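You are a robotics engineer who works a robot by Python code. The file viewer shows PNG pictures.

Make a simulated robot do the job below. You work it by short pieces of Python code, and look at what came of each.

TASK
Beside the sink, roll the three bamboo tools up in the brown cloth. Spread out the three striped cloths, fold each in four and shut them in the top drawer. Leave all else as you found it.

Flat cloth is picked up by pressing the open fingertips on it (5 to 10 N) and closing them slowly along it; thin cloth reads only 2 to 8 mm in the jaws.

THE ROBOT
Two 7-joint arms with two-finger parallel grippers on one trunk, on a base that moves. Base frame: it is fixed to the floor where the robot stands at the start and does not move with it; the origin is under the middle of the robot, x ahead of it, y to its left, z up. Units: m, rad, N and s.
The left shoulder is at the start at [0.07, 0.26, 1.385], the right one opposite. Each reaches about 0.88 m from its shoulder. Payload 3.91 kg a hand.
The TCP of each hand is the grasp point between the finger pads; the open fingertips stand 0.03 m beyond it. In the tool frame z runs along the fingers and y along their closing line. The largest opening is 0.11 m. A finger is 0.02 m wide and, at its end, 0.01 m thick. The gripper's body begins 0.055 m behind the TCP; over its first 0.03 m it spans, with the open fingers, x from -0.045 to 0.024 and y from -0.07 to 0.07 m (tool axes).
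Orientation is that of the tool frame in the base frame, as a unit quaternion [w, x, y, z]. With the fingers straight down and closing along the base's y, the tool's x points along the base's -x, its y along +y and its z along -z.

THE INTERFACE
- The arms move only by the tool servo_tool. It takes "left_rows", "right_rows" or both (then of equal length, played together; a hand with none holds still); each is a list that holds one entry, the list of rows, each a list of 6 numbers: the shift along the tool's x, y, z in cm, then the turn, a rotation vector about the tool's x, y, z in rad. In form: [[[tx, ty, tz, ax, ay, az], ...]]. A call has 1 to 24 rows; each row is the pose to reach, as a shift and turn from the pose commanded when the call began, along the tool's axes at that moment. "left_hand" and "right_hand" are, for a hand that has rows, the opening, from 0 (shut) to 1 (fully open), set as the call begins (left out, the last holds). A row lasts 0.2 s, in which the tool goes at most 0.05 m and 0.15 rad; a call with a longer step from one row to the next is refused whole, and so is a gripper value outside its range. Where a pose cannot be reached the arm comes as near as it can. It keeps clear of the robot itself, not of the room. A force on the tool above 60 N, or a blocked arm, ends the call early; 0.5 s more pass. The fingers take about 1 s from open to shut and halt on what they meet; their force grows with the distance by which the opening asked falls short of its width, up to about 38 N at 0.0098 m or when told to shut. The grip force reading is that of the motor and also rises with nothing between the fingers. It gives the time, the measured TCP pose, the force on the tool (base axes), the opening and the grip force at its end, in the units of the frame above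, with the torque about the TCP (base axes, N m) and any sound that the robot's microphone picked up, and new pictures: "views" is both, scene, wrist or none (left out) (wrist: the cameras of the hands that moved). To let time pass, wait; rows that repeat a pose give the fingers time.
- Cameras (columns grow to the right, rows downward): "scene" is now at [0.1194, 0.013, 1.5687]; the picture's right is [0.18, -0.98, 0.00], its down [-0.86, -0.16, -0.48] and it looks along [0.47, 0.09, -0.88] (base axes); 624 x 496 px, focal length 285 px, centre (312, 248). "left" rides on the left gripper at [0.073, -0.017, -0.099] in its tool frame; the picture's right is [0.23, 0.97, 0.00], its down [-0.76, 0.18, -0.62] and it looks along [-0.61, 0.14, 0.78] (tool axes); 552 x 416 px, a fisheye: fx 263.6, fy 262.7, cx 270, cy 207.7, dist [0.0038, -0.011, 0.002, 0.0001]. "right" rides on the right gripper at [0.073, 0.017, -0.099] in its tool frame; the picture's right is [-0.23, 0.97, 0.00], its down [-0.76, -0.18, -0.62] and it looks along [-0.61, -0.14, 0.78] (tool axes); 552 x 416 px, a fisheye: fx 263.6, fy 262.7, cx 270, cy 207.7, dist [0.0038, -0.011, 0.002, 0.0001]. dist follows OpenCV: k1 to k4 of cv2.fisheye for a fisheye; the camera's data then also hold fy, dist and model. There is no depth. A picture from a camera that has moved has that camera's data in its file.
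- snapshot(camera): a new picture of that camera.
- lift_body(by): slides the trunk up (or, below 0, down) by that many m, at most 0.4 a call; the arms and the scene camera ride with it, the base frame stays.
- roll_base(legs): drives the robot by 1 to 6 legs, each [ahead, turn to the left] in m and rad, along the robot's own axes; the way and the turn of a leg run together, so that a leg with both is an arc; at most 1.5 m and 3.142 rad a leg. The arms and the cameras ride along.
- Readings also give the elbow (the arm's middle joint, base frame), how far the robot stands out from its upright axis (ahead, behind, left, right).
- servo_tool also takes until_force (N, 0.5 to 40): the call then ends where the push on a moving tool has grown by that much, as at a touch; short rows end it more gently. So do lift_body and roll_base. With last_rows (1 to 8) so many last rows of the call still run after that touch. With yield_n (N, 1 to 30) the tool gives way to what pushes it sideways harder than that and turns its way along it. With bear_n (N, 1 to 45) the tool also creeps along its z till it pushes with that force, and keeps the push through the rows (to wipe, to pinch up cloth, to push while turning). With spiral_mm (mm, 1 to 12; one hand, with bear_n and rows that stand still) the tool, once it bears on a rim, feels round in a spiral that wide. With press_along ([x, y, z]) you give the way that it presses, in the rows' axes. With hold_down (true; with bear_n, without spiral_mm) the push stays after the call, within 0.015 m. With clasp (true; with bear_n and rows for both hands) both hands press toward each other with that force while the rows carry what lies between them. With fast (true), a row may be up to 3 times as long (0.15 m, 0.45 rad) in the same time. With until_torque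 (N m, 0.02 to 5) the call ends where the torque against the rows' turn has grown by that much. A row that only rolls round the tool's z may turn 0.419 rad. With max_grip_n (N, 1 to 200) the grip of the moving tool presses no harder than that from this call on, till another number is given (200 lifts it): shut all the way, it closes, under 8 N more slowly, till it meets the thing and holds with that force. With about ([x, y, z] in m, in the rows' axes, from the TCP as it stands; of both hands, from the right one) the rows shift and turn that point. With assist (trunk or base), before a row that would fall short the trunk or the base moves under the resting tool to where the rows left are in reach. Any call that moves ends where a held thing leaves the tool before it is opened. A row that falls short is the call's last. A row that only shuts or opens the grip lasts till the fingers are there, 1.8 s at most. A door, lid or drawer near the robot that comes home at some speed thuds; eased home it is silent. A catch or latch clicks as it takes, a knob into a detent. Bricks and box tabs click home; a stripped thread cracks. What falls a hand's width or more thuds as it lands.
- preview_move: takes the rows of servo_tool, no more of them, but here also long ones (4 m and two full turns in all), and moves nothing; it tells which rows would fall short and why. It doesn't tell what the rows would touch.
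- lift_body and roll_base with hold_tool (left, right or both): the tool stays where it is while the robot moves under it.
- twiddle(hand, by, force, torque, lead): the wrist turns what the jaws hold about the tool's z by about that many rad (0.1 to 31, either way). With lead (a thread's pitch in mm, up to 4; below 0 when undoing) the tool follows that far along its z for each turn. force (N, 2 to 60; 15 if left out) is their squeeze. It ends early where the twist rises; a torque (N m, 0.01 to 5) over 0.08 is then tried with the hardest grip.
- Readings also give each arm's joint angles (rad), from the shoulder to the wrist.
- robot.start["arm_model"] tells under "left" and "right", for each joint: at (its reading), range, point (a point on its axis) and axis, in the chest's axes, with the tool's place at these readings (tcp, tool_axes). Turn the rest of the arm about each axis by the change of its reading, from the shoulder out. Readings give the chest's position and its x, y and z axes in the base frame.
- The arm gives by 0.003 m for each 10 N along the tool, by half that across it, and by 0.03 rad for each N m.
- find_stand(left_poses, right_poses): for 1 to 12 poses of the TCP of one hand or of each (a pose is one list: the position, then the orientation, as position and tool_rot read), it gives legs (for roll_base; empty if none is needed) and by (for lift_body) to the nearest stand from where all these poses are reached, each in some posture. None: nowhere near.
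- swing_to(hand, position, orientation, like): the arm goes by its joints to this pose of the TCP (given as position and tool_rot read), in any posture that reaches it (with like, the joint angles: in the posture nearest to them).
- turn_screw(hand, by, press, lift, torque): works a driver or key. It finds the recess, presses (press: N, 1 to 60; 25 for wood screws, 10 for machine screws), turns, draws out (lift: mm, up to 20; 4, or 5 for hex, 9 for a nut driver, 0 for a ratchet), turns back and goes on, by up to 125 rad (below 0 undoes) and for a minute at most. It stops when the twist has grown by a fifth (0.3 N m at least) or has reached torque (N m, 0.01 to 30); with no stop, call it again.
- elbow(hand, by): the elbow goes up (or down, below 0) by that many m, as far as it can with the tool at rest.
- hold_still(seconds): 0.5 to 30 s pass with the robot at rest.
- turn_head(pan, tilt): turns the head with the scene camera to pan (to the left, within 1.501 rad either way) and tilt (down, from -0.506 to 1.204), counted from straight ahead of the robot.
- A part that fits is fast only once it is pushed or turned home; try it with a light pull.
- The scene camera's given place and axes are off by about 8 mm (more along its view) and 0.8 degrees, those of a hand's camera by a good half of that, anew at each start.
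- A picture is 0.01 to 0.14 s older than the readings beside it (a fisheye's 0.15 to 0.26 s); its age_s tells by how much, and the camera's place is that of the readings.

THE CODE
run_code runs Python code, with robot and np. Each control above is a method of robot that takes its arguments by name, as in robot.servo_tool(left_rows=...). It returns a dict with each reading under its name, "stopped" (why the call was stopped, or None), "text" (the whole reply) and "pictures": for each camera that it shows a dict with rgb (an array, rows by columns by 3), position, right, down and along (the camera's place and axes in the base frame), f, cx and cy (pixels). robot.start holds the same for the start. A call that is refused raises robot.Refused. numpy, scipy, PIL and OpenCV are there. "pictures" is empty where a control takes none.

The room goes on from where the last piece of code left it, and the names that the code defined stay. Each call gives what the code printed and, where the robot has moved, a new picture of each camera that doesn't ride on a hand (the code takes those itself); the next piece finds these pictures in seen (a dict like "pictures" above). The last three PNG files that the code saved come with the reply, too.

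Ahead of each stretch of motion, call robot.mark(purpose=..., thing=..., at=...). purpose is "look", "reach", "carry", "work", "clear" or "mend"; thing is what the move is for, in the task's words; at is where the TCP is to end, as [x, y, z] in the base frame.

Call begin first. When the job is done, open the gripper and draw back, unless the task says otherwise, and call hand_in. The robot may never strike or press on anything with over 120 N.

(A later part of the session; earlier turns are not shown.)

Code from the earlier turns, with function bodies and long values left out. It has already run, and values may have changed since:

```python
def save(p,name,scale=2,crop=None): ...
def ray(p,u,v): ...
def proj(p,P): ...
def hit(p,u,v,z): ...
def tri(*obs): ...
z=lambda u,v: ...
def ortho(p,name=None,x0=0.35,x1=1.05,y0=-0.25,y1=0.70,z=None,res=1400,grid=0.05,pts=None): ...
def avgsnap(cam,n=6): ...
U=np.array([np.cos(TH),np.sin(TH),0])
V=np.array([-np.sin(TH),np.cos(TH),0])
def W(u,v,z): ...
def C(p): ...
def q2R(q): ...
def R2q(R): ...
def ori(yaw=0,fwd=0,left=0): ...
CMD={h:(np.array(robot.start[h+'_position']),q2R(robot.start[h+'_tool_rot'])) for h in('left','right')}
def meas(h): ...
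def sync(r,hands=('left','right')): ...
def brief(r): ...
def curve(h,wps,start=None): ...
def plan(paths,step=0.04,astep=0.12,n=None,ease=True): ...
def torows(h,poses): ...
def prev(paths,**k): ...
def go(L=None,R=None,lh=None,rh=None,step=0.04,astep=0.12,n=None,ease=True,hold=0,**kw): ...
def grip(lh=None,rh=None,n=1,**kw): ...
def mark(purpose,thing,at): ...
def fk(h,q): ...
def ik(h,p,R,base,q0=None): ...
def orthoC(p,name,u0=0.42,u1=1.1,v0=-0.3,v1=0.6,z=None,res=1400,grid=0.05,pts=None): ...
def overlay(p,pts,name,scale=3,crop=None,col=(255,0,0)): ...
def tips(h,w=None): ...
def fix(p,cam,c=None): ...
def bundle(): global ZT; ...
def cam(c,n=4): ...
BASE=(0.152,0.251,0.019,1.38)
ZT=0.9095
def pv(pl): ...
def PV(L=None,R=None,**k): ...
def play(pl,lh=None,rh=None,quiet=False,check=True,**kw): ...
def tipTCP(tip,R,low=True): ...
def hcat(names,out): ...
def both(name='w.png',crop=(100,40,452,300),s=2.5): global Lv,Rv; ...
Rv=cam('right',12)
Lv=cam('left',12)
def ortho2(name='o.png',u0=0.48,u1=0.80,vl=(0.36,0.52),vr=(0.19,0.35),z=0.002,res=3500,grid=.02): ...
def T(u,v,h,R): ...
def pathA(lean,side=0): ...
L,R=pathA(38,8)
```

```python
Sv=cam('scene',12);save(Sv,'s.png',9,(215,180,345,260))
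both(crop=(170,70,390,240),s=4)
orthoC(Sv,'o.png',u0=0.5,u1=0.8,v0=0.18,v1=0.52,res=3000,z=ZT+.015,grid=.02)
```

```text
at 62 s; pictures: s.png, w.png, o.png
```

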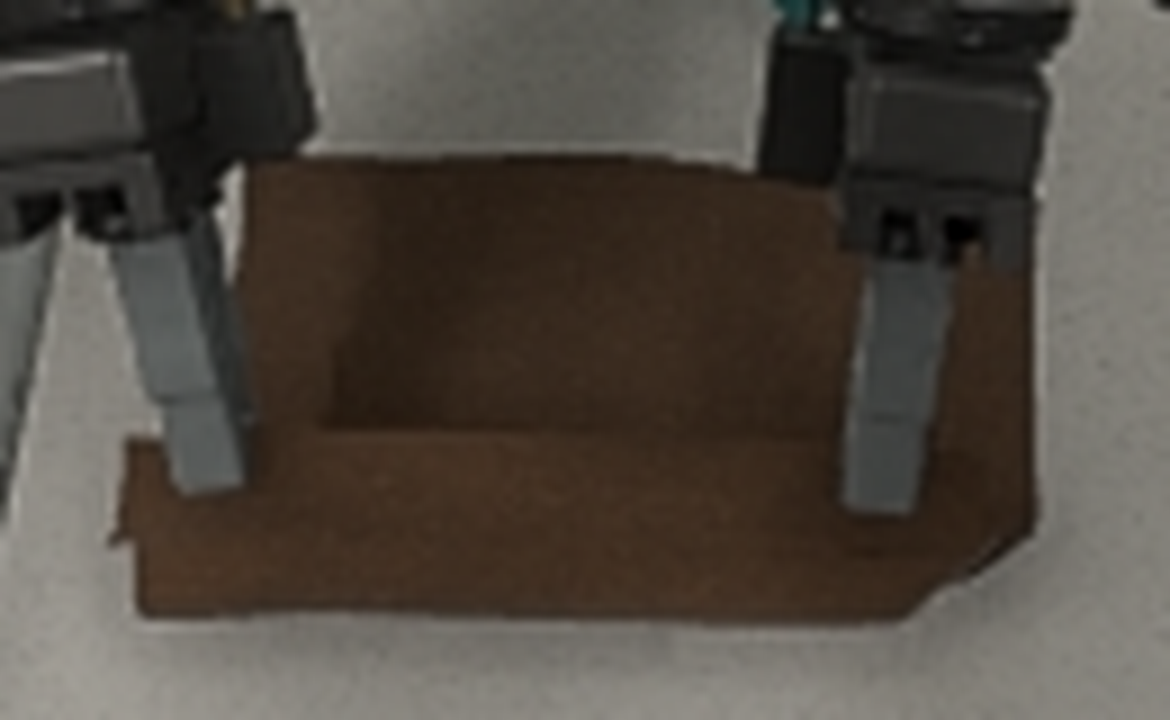

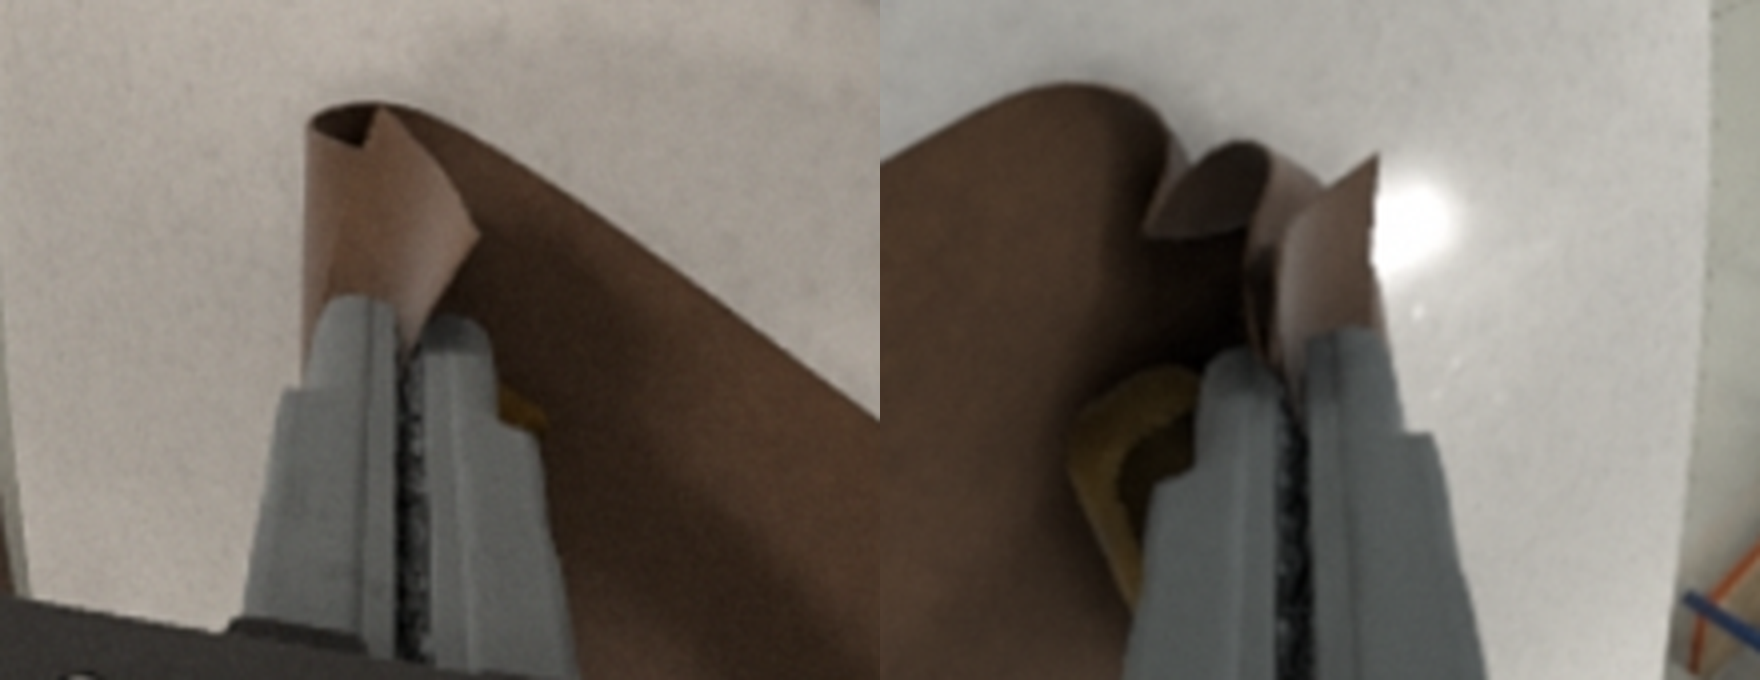

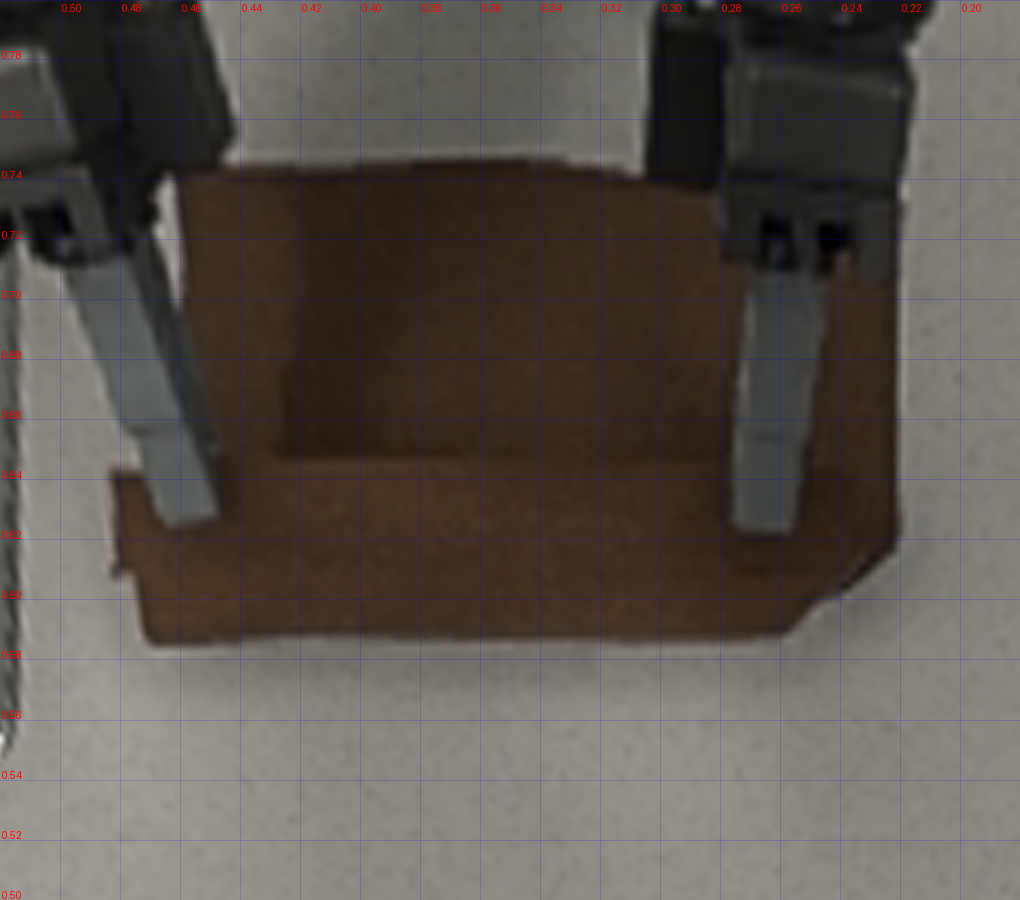

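```python
def shifted(h,dy=0,dz=0,dx=0,base=None):
    p,R=base or CMD[h]; return (p+R.apply([dx,dy,dz]),R)
print(C(CMD['left'][1].apply([0,1,0])),C(CMD['right'][1].apply([0,1,0])))
mark('clear','brown cloth',CMD['right'][0])
r=go([shifted('left',dy=-0.02)],[shifted('right',dy=0.02)],lh=0.05,rh=0.05,n=2,ease=False,hold=1)
Sv=cam('scene',8);save(Sv,'s.png',9,(215,180,345,260))
both(crop=(150,50,410,250),s=3.4)
```

```text
[ 0.7884 -0.0446 -0.6136] [-0.7884 -0.0446  0.6136]
t=63.7 stop=None
  l uvz=[0.6253 0.4513 0.9794] F=[ 0.2 -0.   0.4] w=0.0502 g=0.0 q=[ 1.48  0.17 -2.25  1.07 -1.26  0.84  0.8 ]
  r uvz=[0.6204 0.2589 0.978 ] F=[0.5 0.1 0. ] w=0.0502 g=0.1 q=[ 1.43 -0.21 -2.24  0.8  -1.2   0.97  1.04]
  left joints allow a turn about the tool's z of: [4.014, -2.269]
  right joints allow a turn about the tool's z of: [2.094, -4.538]
at 64 s; pictures: scene, s.png, w.png
```

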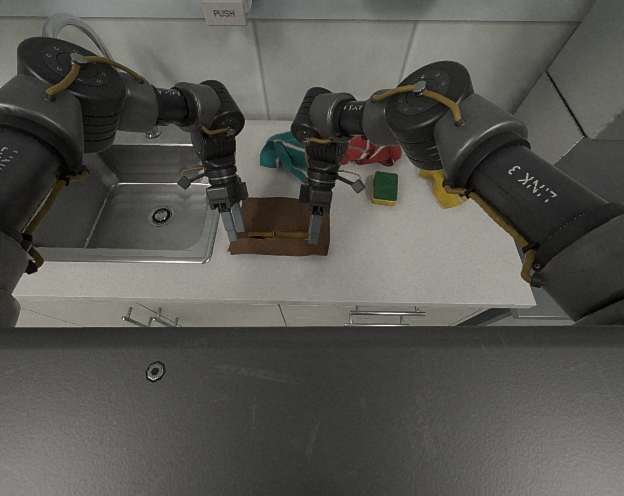

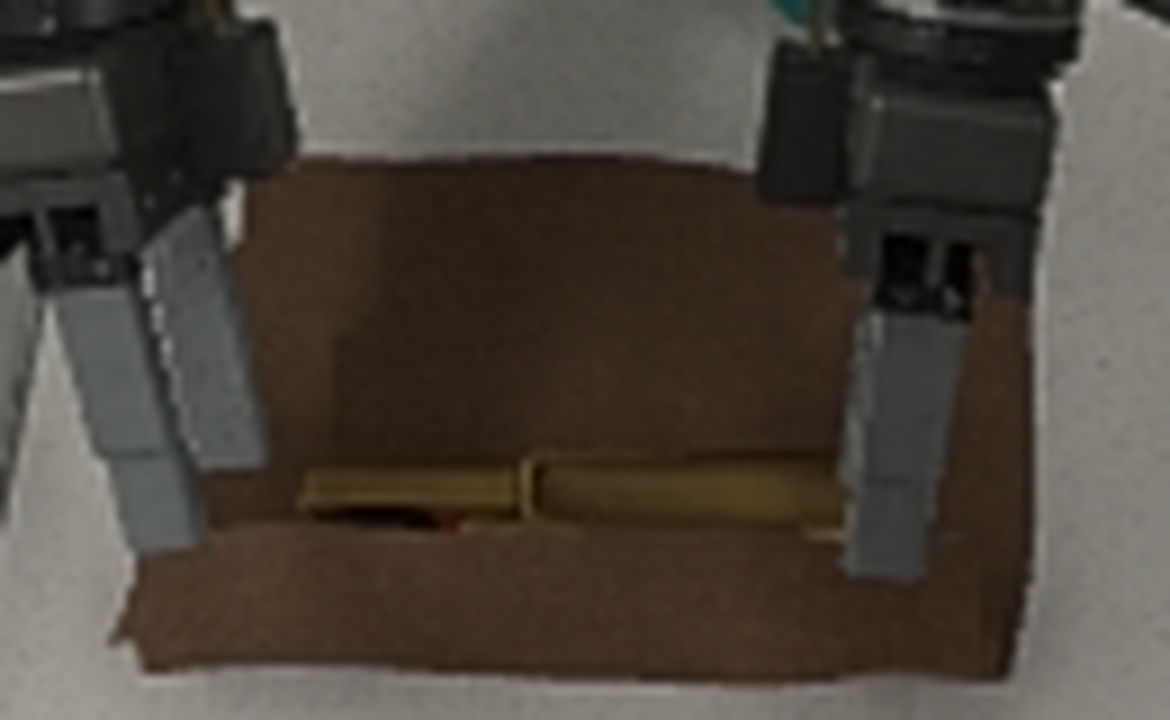

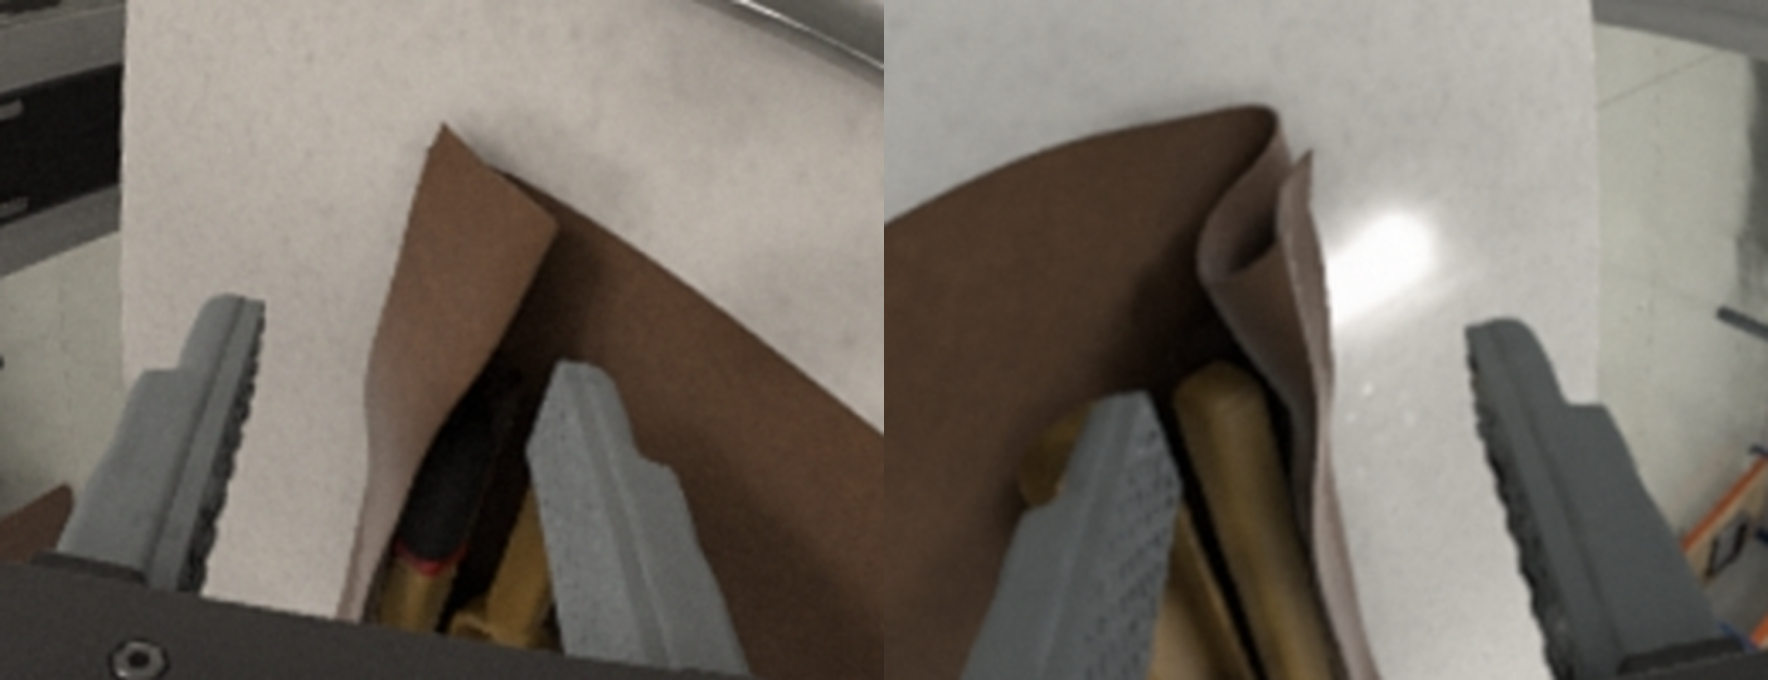

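```python
def T3(*o):
    X,e=tri(*o);c=C(X);c[2]-=ZT;return c.round(4),e
print('L corner',T3((Lv,280.6,86.5),(Sv,227.4,251.1)))
def rayline(p,a,b,hs=(0.002,0.01,0.02,0.03,0.04)): return [tuple(C(hit(p,a,b,ZT+h))[:2].round(3))+(h,) for h in hs]
np.set_printoptions(suppress=True,legacy='1.25')
print('L crest',rayline(Lv,313.8,116.2))
print('R corner',rayline(Rv,150+(1311-884)/3.4,50+152/3.4))
print('R fold',rayline(Rv,150+(1275-884)/3.4,50+110/3.4))
print('R tuck',rayline(Rv,150+(1200-884)/3.4,50+255/3.4))
print('R v2',rayline(Rv,150+(1230-884)/3.4,50+285/3.4))
print('scene crest',rayline(Sv,215+600/9,180+530/9),'\nnear',rayline(Sv,215+600/9,180+682/9))
def enh(p,g=0.55):
    q=dict(p);q['rgb']=(255*(p['rgb']/255.)**g).astype('u1');return q
def stretch(p,lo=15,hi=130):
    q=dict(p);q['rgb']=(np.clip((p['rgb'].astype(float)-lo)/(hi-lo),0,1)*255).astype('u1');return q
Sv=cam('scene',24);save(stretch(Sv,15,100),'s.png',12,(220,215,340,265))
Lv=cam('left',10);Rv=cam('right',10)
save(stretch(Lv,10,190),'l.png',6,(220,70,380,260));save(stretch(Rv,10,190),'r.png',6,(180,70,340,260));hcat(['l.png','r.png'],'w.png')
```

```text
L corner (array([0.5804, 0.4785, 0.0104]), [0.0002, 0.0002])
L crest [(0.606, 0.465, 0.002), (0.61, 0.469, 0.01), (0.614, 0.474, 0.02), (0.618, 0.479, 0.03), (0.623, 0.484, 0.04)]
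R corner [(0.562, 0.242, 0.002), (0.568, 0.238, 0.01), (0.576, 0.233, 0.02), (0.583, 0.228, 0.03), (0.59, 0.224, 0.04)]
R fold [(0.569, 0.23, 0.002), (0.574, 0.227, 0.01), (0.581, 0.223, 0.02), (0.588, 0.219, 0.03), (0.595, 0.215, 0.04)]
R tuck [(0.593, 0.251, 0.002), (0.597, 0.247, 0.01), (0.602, 0.242, 0.02), (0.607, 0.236, 0.03), (0.612, 0.231, 0.04)]
R v2 [(0.588, 0.26, 0.002), (0.593, 0.256, 0.01), (0.598, 0.25, 0.02), (0.604, 0.243, 0.03), (0.609, 0.237, 0.04)]
scene crest [(0.623, 0.346, 0.002), (0.618, 0.345, 0.01), (0.613, 0.343, 0.02), (0.607, 0.342, 0.03), (0.602, 0.341, 0.04)] 
near [(0.574, 0.342, 0.002), (0.57, 0.341, 0.01), (0.566, 0.34, 0.02), (0.561, 0.339, 0.03), (0.556, 0.337, 0.04)]
at 64 s; pictures: s.png, w.png
```

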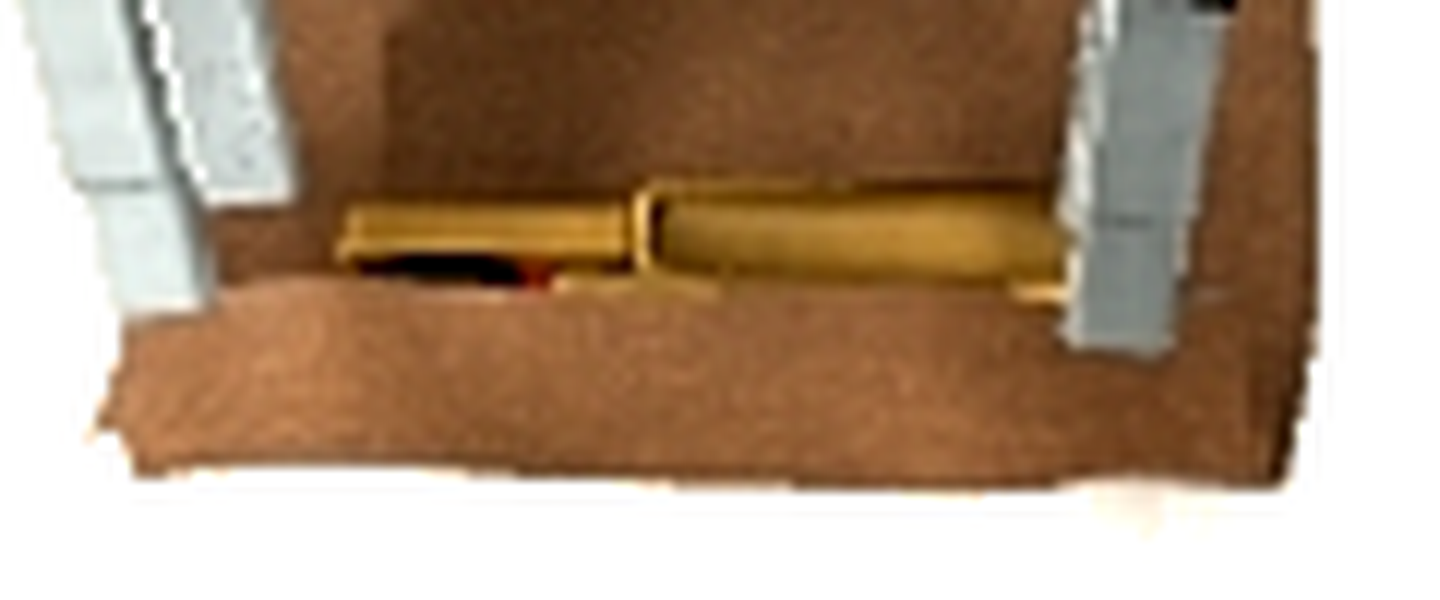

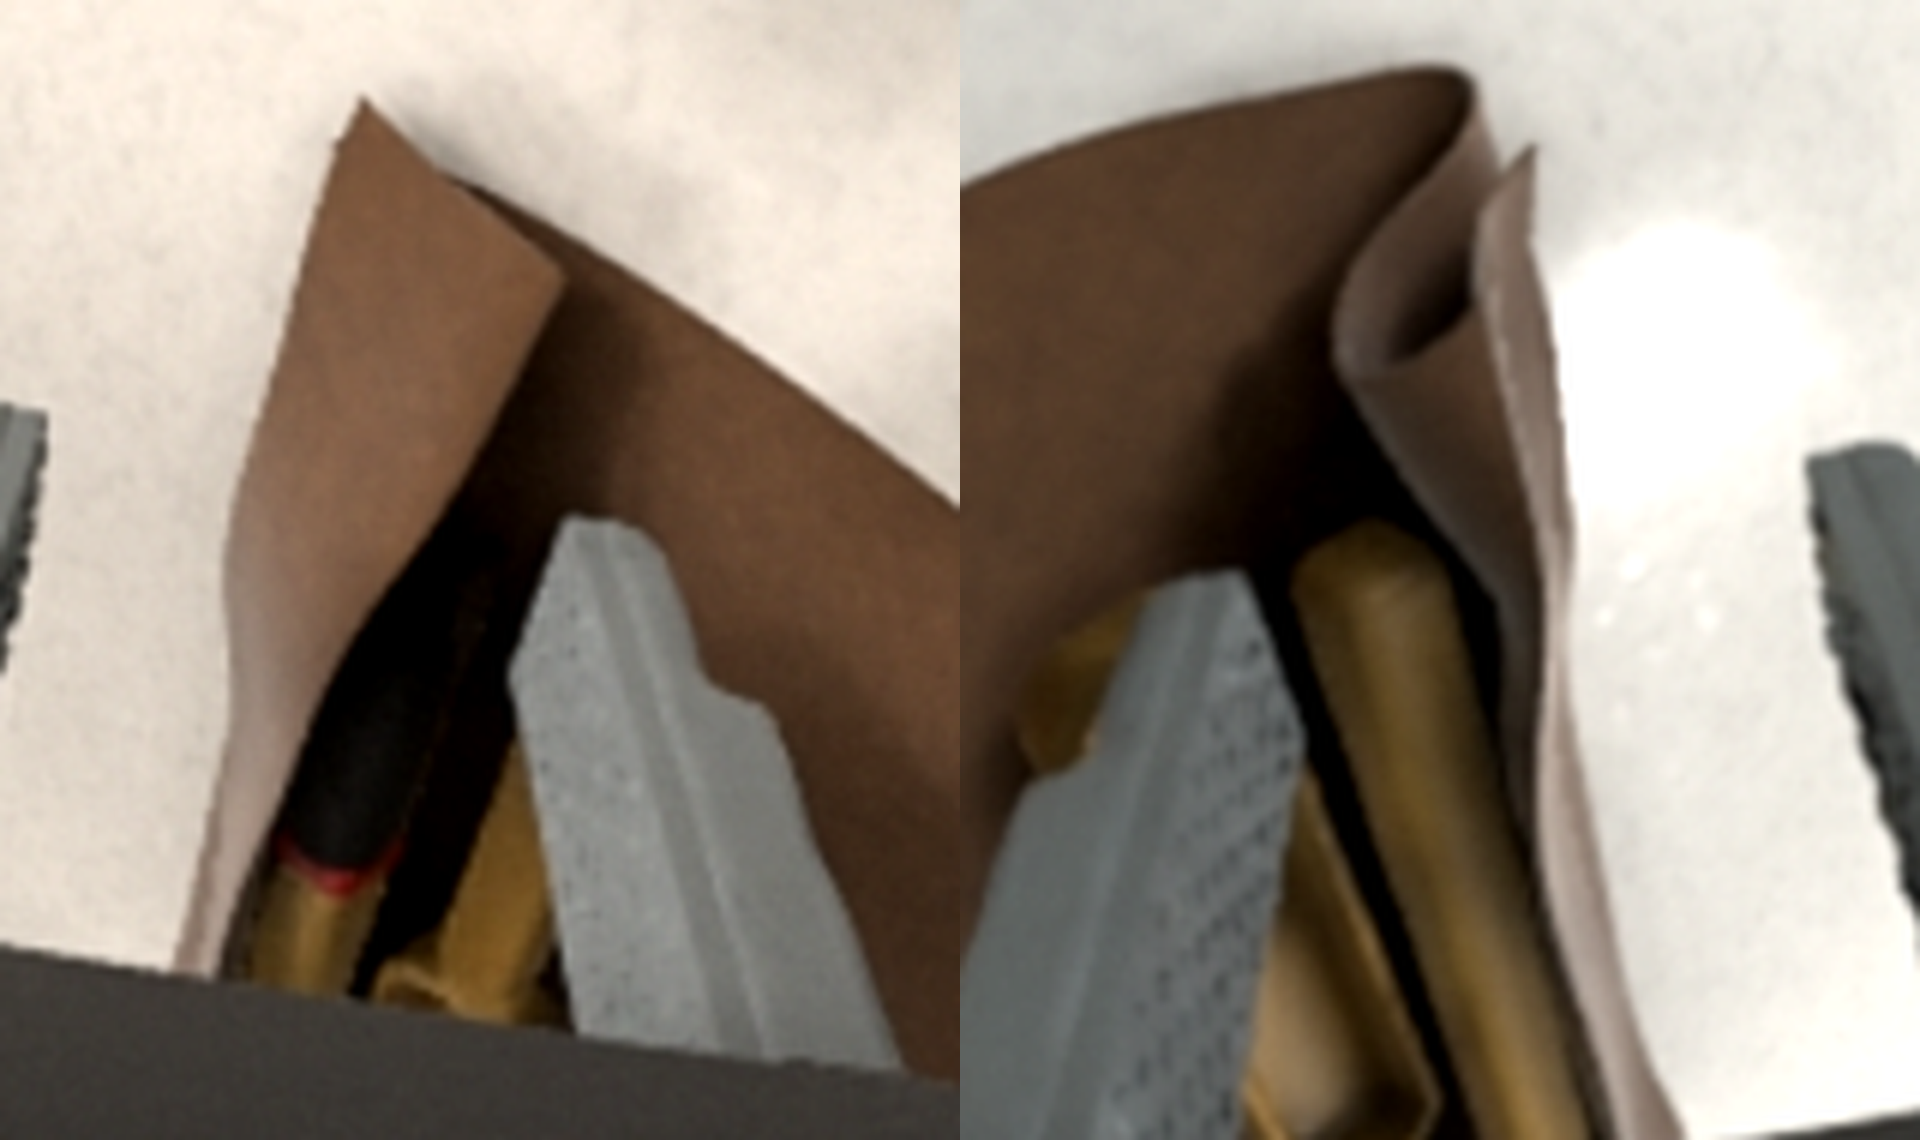

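```python
def uzline(p,a,b):
    o,d=ray(p,a,b);return C(o),np.array([d@U,d@V,d[2]])
def cross_uz(p,a,b,Sp,row_of):
    # walk along the hand camera's ray till it meets the scene outline
    o,d=ray(p,a,b);best=None
    for t in np.arange(0.08,0.35,0.0003):
        P=o+d*t
        if not ZT<P[2]<ZT+0.06: continue
        x,y=proj(Sp,P);e=abs(y-row_of(x))
        if best is None or e<best[0]: best=(round(e,2),(C(P)-[0,0,ZT]).round(4))
    return best
g_=Sv['rgb'].astype(float).mean(2)
def near_row(x):
    c=g_[245:262,int(np.clip(x,0,623))];m=(c[:3].mean()+c[-3:].mean())/2
    i=np.argmax(c>m);return 245+i-0.5+(m-c[i-1])/(c[i]-c[i-1]+1e-9)
for px in [(300,260),(260,420),(225,560),(230,720),(205,850),(175,970)]:
    print('L',px,cross_uz(Lv,220+px[0]/6,70+px[1]/6,Sv,near_row))
for px in [(1535,160),(1535,250),(1560,380),(1575,530),(1565,660),(1590,800),(1630,990),(1685,1135)]:
    print('R',px,cross_uz(Rv,180+(px[0]-960)/6,70+px[1]/6,Sv,near_row))
crest=lambda x:215+283/12
for px in [(500,430),(400,590),(320,700),(280,830),(225,970)]:
    print('Lc',px,cross_uz(Lv,220+px[0]/6,70+px[1]/6,Sv,crest))
for px in [(1420,500),(1500,600),(1505,740),(1535,900),(1600,1130)]:
    print('Rc',px,cross_uz(Rv,180+(px[0]-960)/6,70+px[1]/6,Sv,crest))
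print(C(Lv['position']),C(Rv['position']),C(Sv['position']))
```

```text
L (300, 260) (0.02, array([0.5736, 0.4529, 0.0056]))
L (260, 420) (0.03, array([0.5742, 0.4301, 0.0078]))
L (225, 560) (0.03, array([0.5736, 0.4068, 0.0085]))
L (230, 720) (0.03, array([0.5756, 0.3731, 0.0014]))
L (205, 850) (0.15, array([0.5753, 0.3416, 0.0001]))
L (175, 970) (0.01, array([0.5744, 0.307 , 0.    ]))
R (1535, 160) (0.04, array([0.5705, 0.2381, 0.0127]))
R (1535, 250) (0.0, array([0.5721, 0.2485, 0.0117]))
R (1560, 380) (0.04, array([0.5726, 0.2649, 0.0122]))
R (1575, 530) (0.04, array([0.5715, 0.2889, 0.0076]))
R (1565, 660) (0.04, array([0.5735, 0.3119, 0.0023]))
R (1590, 800) (0.05, array([0.574 , 0.3391, 0.0018]))
R (1630, 990) (0.03, array([0.5746, 0.3837, 0.0028]))
R (1685, 1135) (0.06, array([0.5734, 0.4236, 0.0094]))
Lc (500, 430) (0.03, array([0.6121, 0.454 , 0.019 ]))
Lc (400, 590) (0.0, array([0.6091, 0.4327, 0.0251]))
Lc (320, 700) (0.03, array([0.6061, 0.4169, 0.0309]))
Lc (280, 830) (0.0, array([0.606, 0.395, 0.032]))
Lc (225, 970) (0.03, array([0.6049, 0.3675, 0.035 ]))
Rc (1420, 500) (0.04, array([0.6068, 0.2524, 0.0354]))
Rc (1500, 600) (0.04, array([0.6041, 0.2634, 0.0402]))
Rc (1505, 740) (0.04, array([0.6054, 0.2824, 0.0369]))
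Rc (1535, 900) (0.01, array([0.6059, 0.3081, 0.0353]))
Rc (1600, 1130) (0.02, array([0.605 , 0.358 , 0.0349]))
[0.6731 0.5381 1.0631] [0.6647 0.1759 1.0501] [0.2647 0.2584 1.5598]
at 64 s; pictures: none, as the robot has not moved
```

```python
Ql=ori(-90,-36,-6);Qr=ori(90,-30,6)
pl_=T(0.603,0.440,0.017,Ql);pr_=T(0.598,0.262,0.024,Qr)
mark('mend','hem of the brown cloth',pr_[0])
r=go([T(0.613,0.441,0.034,Ql),pl_],[T(0.605,0.261,0.040,Qr),pr_],lh=0.024,rh=0.024,step=0.012,ease=False)
both(crop=(150,50,410,250),s=3.4)
```

```text
t=65.0 stop=None
  l uvz=[0.6204 0.4422 0.9498] F=[ 2.4  0.5 11.1] w=0.0232 g=0.2 q=[ 1.43  0.14 -2.24  1.04 -1.23  0.76  0.84]
  r uvz=[0.6136 0.2575 0.9597] F=[-0.4 -1.4 11.1] w=0.0255 g=0.0 q=[ 1.4  -0.12 -2.07  0.98 -1.2   0.64  1.15]
  left joints allow a turn about the tool's z of: [4.014, -2.269]
  right joints allow a turn about the tool's z of: [1.92, -4.538]
at 65 s; pictures: scene, w.png
```

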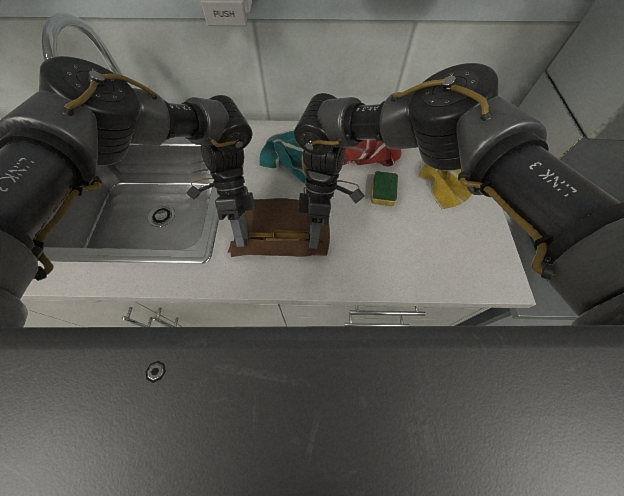

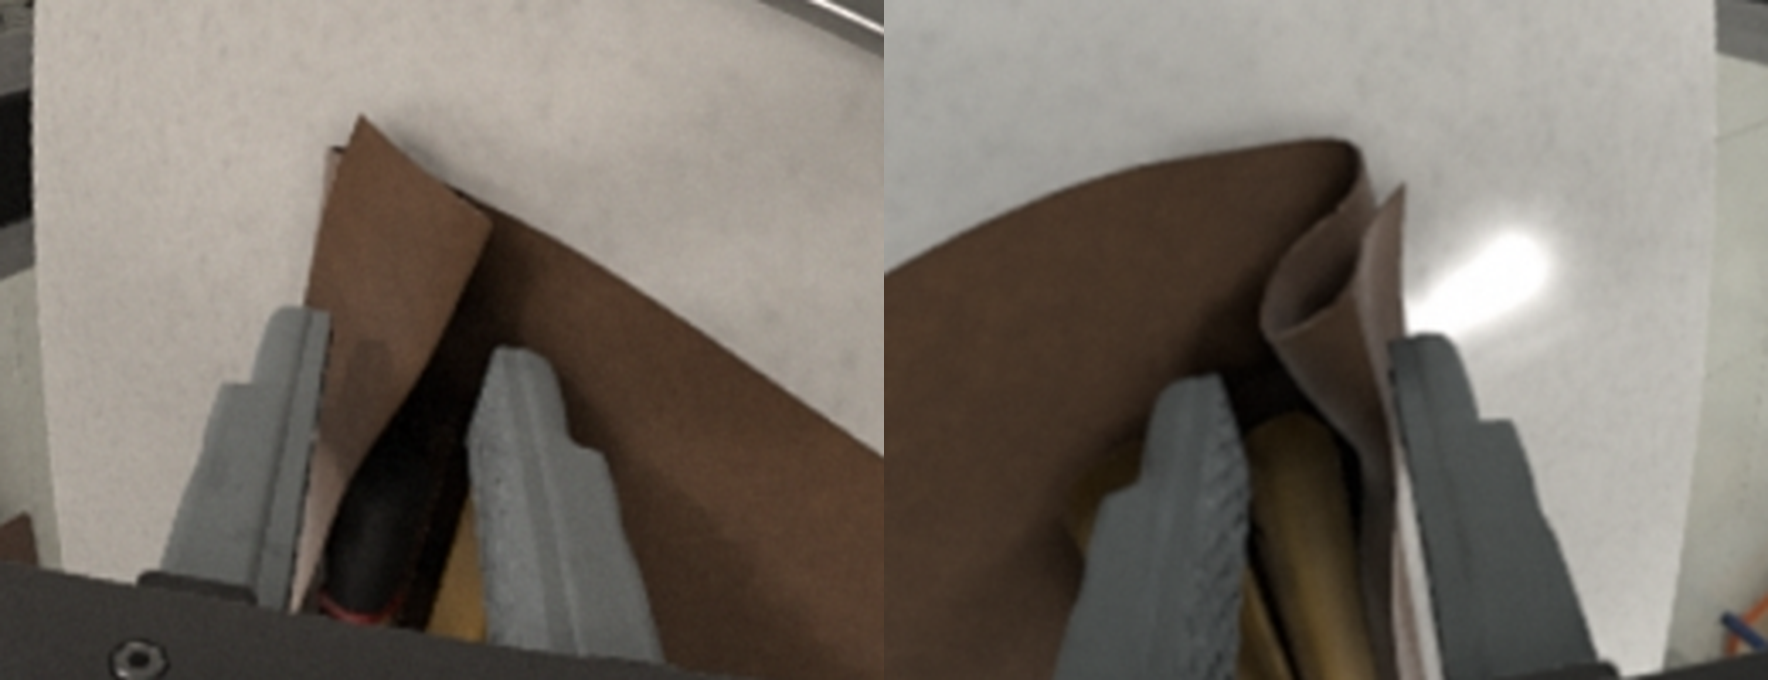

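```python
pl_=T(0.603,0.449,0.019,Ql);pr_=T(0.596,0.254,0.026,Qr)
r=go([T(0.603,0.441,0.023,Ql),pl_],[T(0.598,0.261,0.031,Qr),pr_],step=0.008,ease=False,quiet=True)
r=grip(lh=0,rh=0,max_grip_n=25,check=False)
both(crop=(150,50,410,250),s=3.4)
```

```text
t=68.3 stop=None
  l uvz=[0.6217 0.4531 0.9502] F=[ 0.3 -0.1  0.5] w=0.0019 g=23.9 q=[ 1.44  0.15 -2.25  1.04 -1.23  0.78  0.81]
  r uvz=[0.6111 0.2506 0.9582] F=[ 0.3  0.3 -0.2] w=0.0023 g=23.1 q=[ 1.4  -0.09 -2.05  1.02 -1.2   0.61  1.16]
  left joints allow a turn about the tool's z of: [4.014, -2.269]
  right joints allow a turn about the tool's z of: [1.92, -4.538]
at 69 s; pictures: scene, w.png
```

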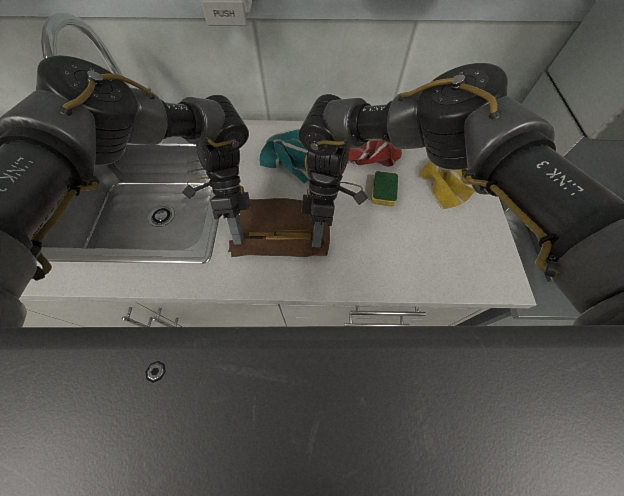

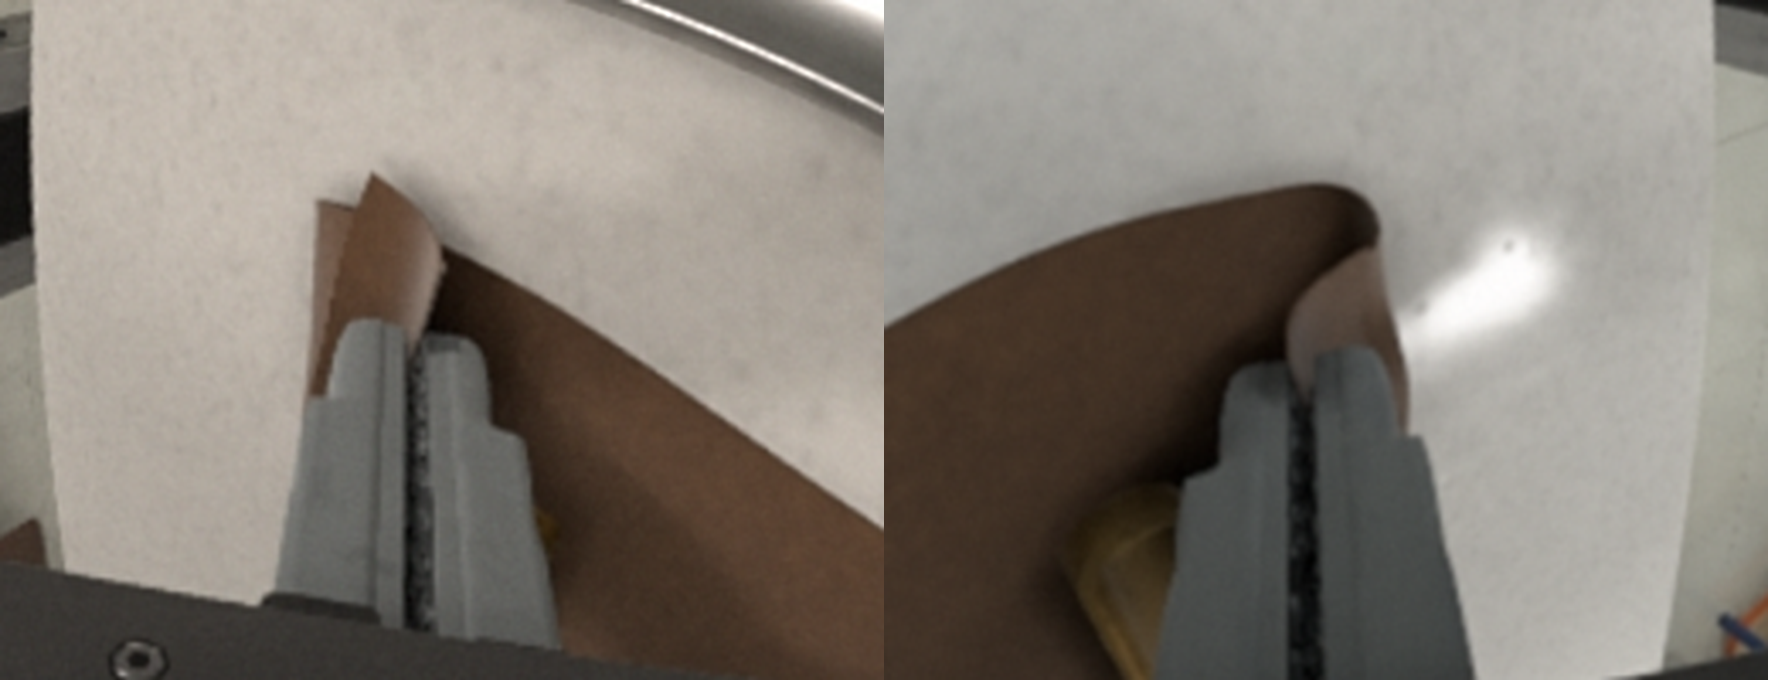

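```python
vl,vr=0.449,0.254
L=[T(.585,vl,.036,ori(-90,-22,-3)),T(.555,vl,.038,ori(-90,-3)),T(.52,vl,.034,ori(-90,8))]
R=[T(.580,vr,.038,ori(90,-20,3)),T(.553,vr,.038,ori(90,-3)),T(.518,vr,.034,ori(90,8))]
mark('mend','hem of the brown cloth',R[-1][0])
r=go(L,R,step=.018,astep=.1)
both(crop=(130,30,430,270),s=3)
```

```text
t=71.9 stop=None
  l uvz=[0.5164 0.4491 0.971 ] F=[-0.3  0.4 -0.1] w=0.0019 g=22.8 q=[ 1.47  0.41 -2.11  2.23 -1.17 -0.56  1.75]
  r uvz=[0.5151 0.2535 0.9709] F=[ 0.4  0.1 -0.1] w=0.0023 g=22.2 q=[ 1.48 -0.12 -2.06  1.94 -1.21 -0.37  2.07]
  left joints allow a turn about the tool's z of: [4.712, -1.222]
  right joints allow a turn about the tool's z of: [0.873, -5.236]
at 73 s; pictures: scene, w.png
```

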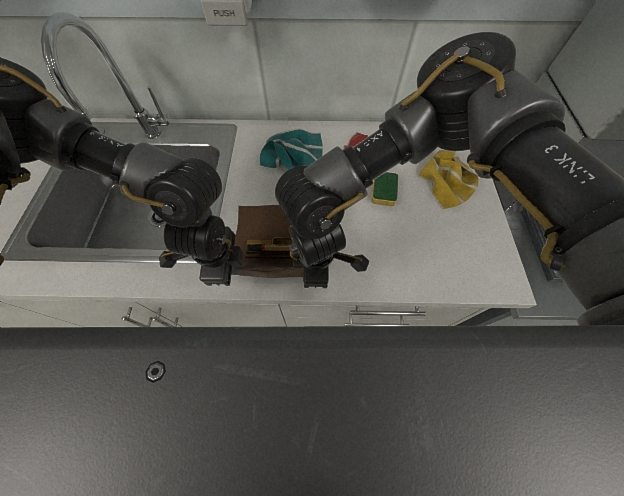

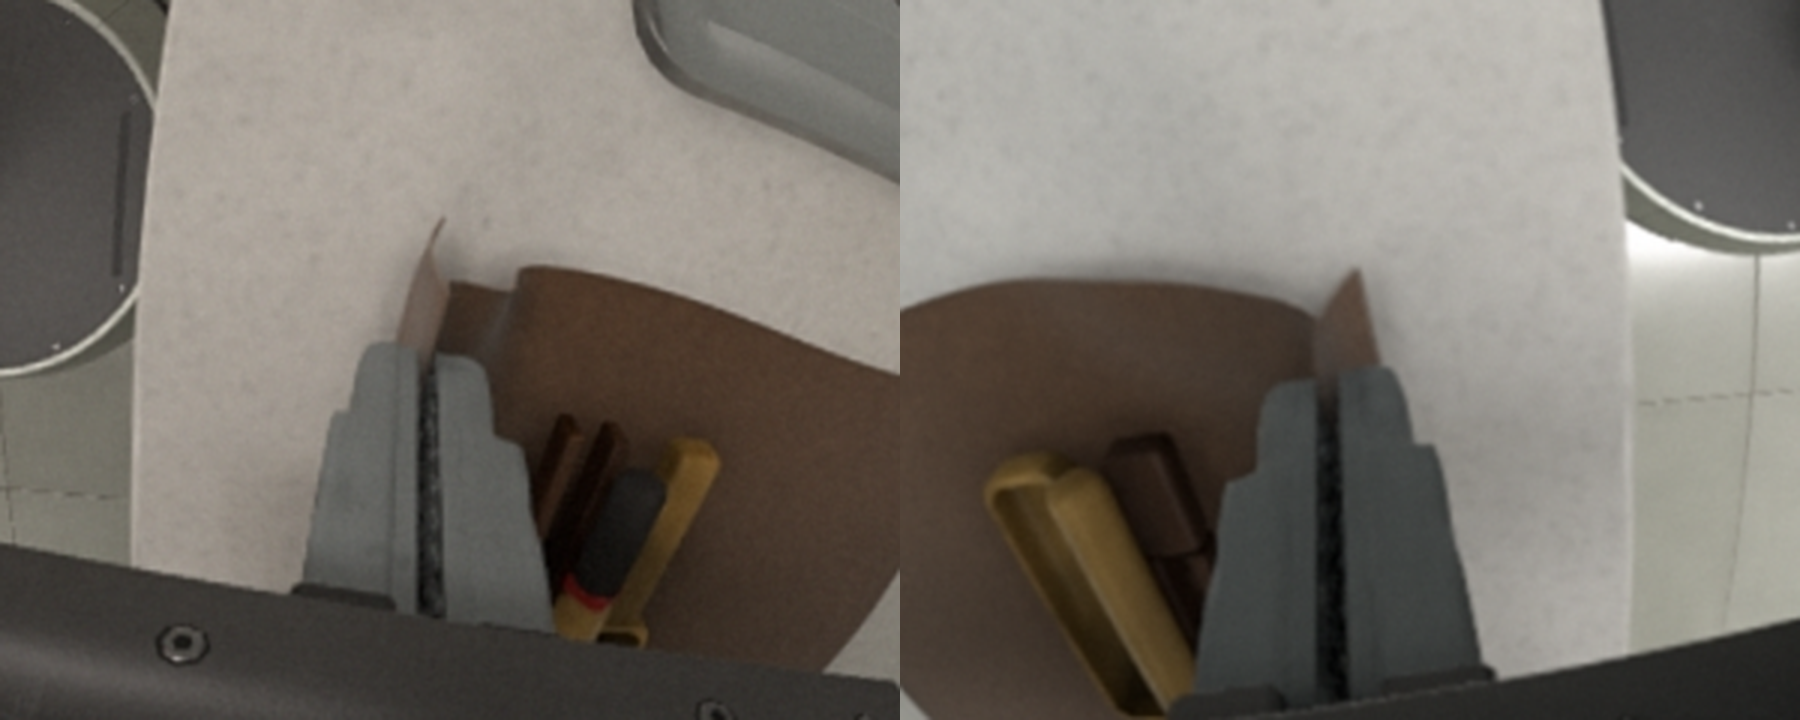

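```python
Sv=cam('scene',24);save(stretch(Sv,15,130),'s.png',11,(215,195,345,295))
Lv=cam('left',10);Rv=cam('right',10)
save(stretch(Lv,10,190),'l.png',7,(230,80,360,220));save(stretch(Rv,10,190),'r.png',7,(200,80,330,220));hcat(['l.png','r.png'],'w.png')
print('L corner',rayline(Lv,130+443/3,30+217/3));print('R corner',rayline(Rv,130+(1358-900)/3,30+270/3))
ortho2(u0=0.46,u1=0.75)
```

```text
L corner [(0.524, 0.477, 0.002), (0.522, 0.48, 0.01), (0.519, 0.482, 0.02), (0.517, 0.485, 0.03), (0.514, 0.488, 0.04)]
R corner [(0.515, 0.236, 0.002), (0.514, 0.234, 0.01), (0.512, 0.23, 0.02), (0.51, 0.226, 0.03), (0.508, 0.223, 0.04)]
at 73 s; pictures: s.png, w.png, o.png
```

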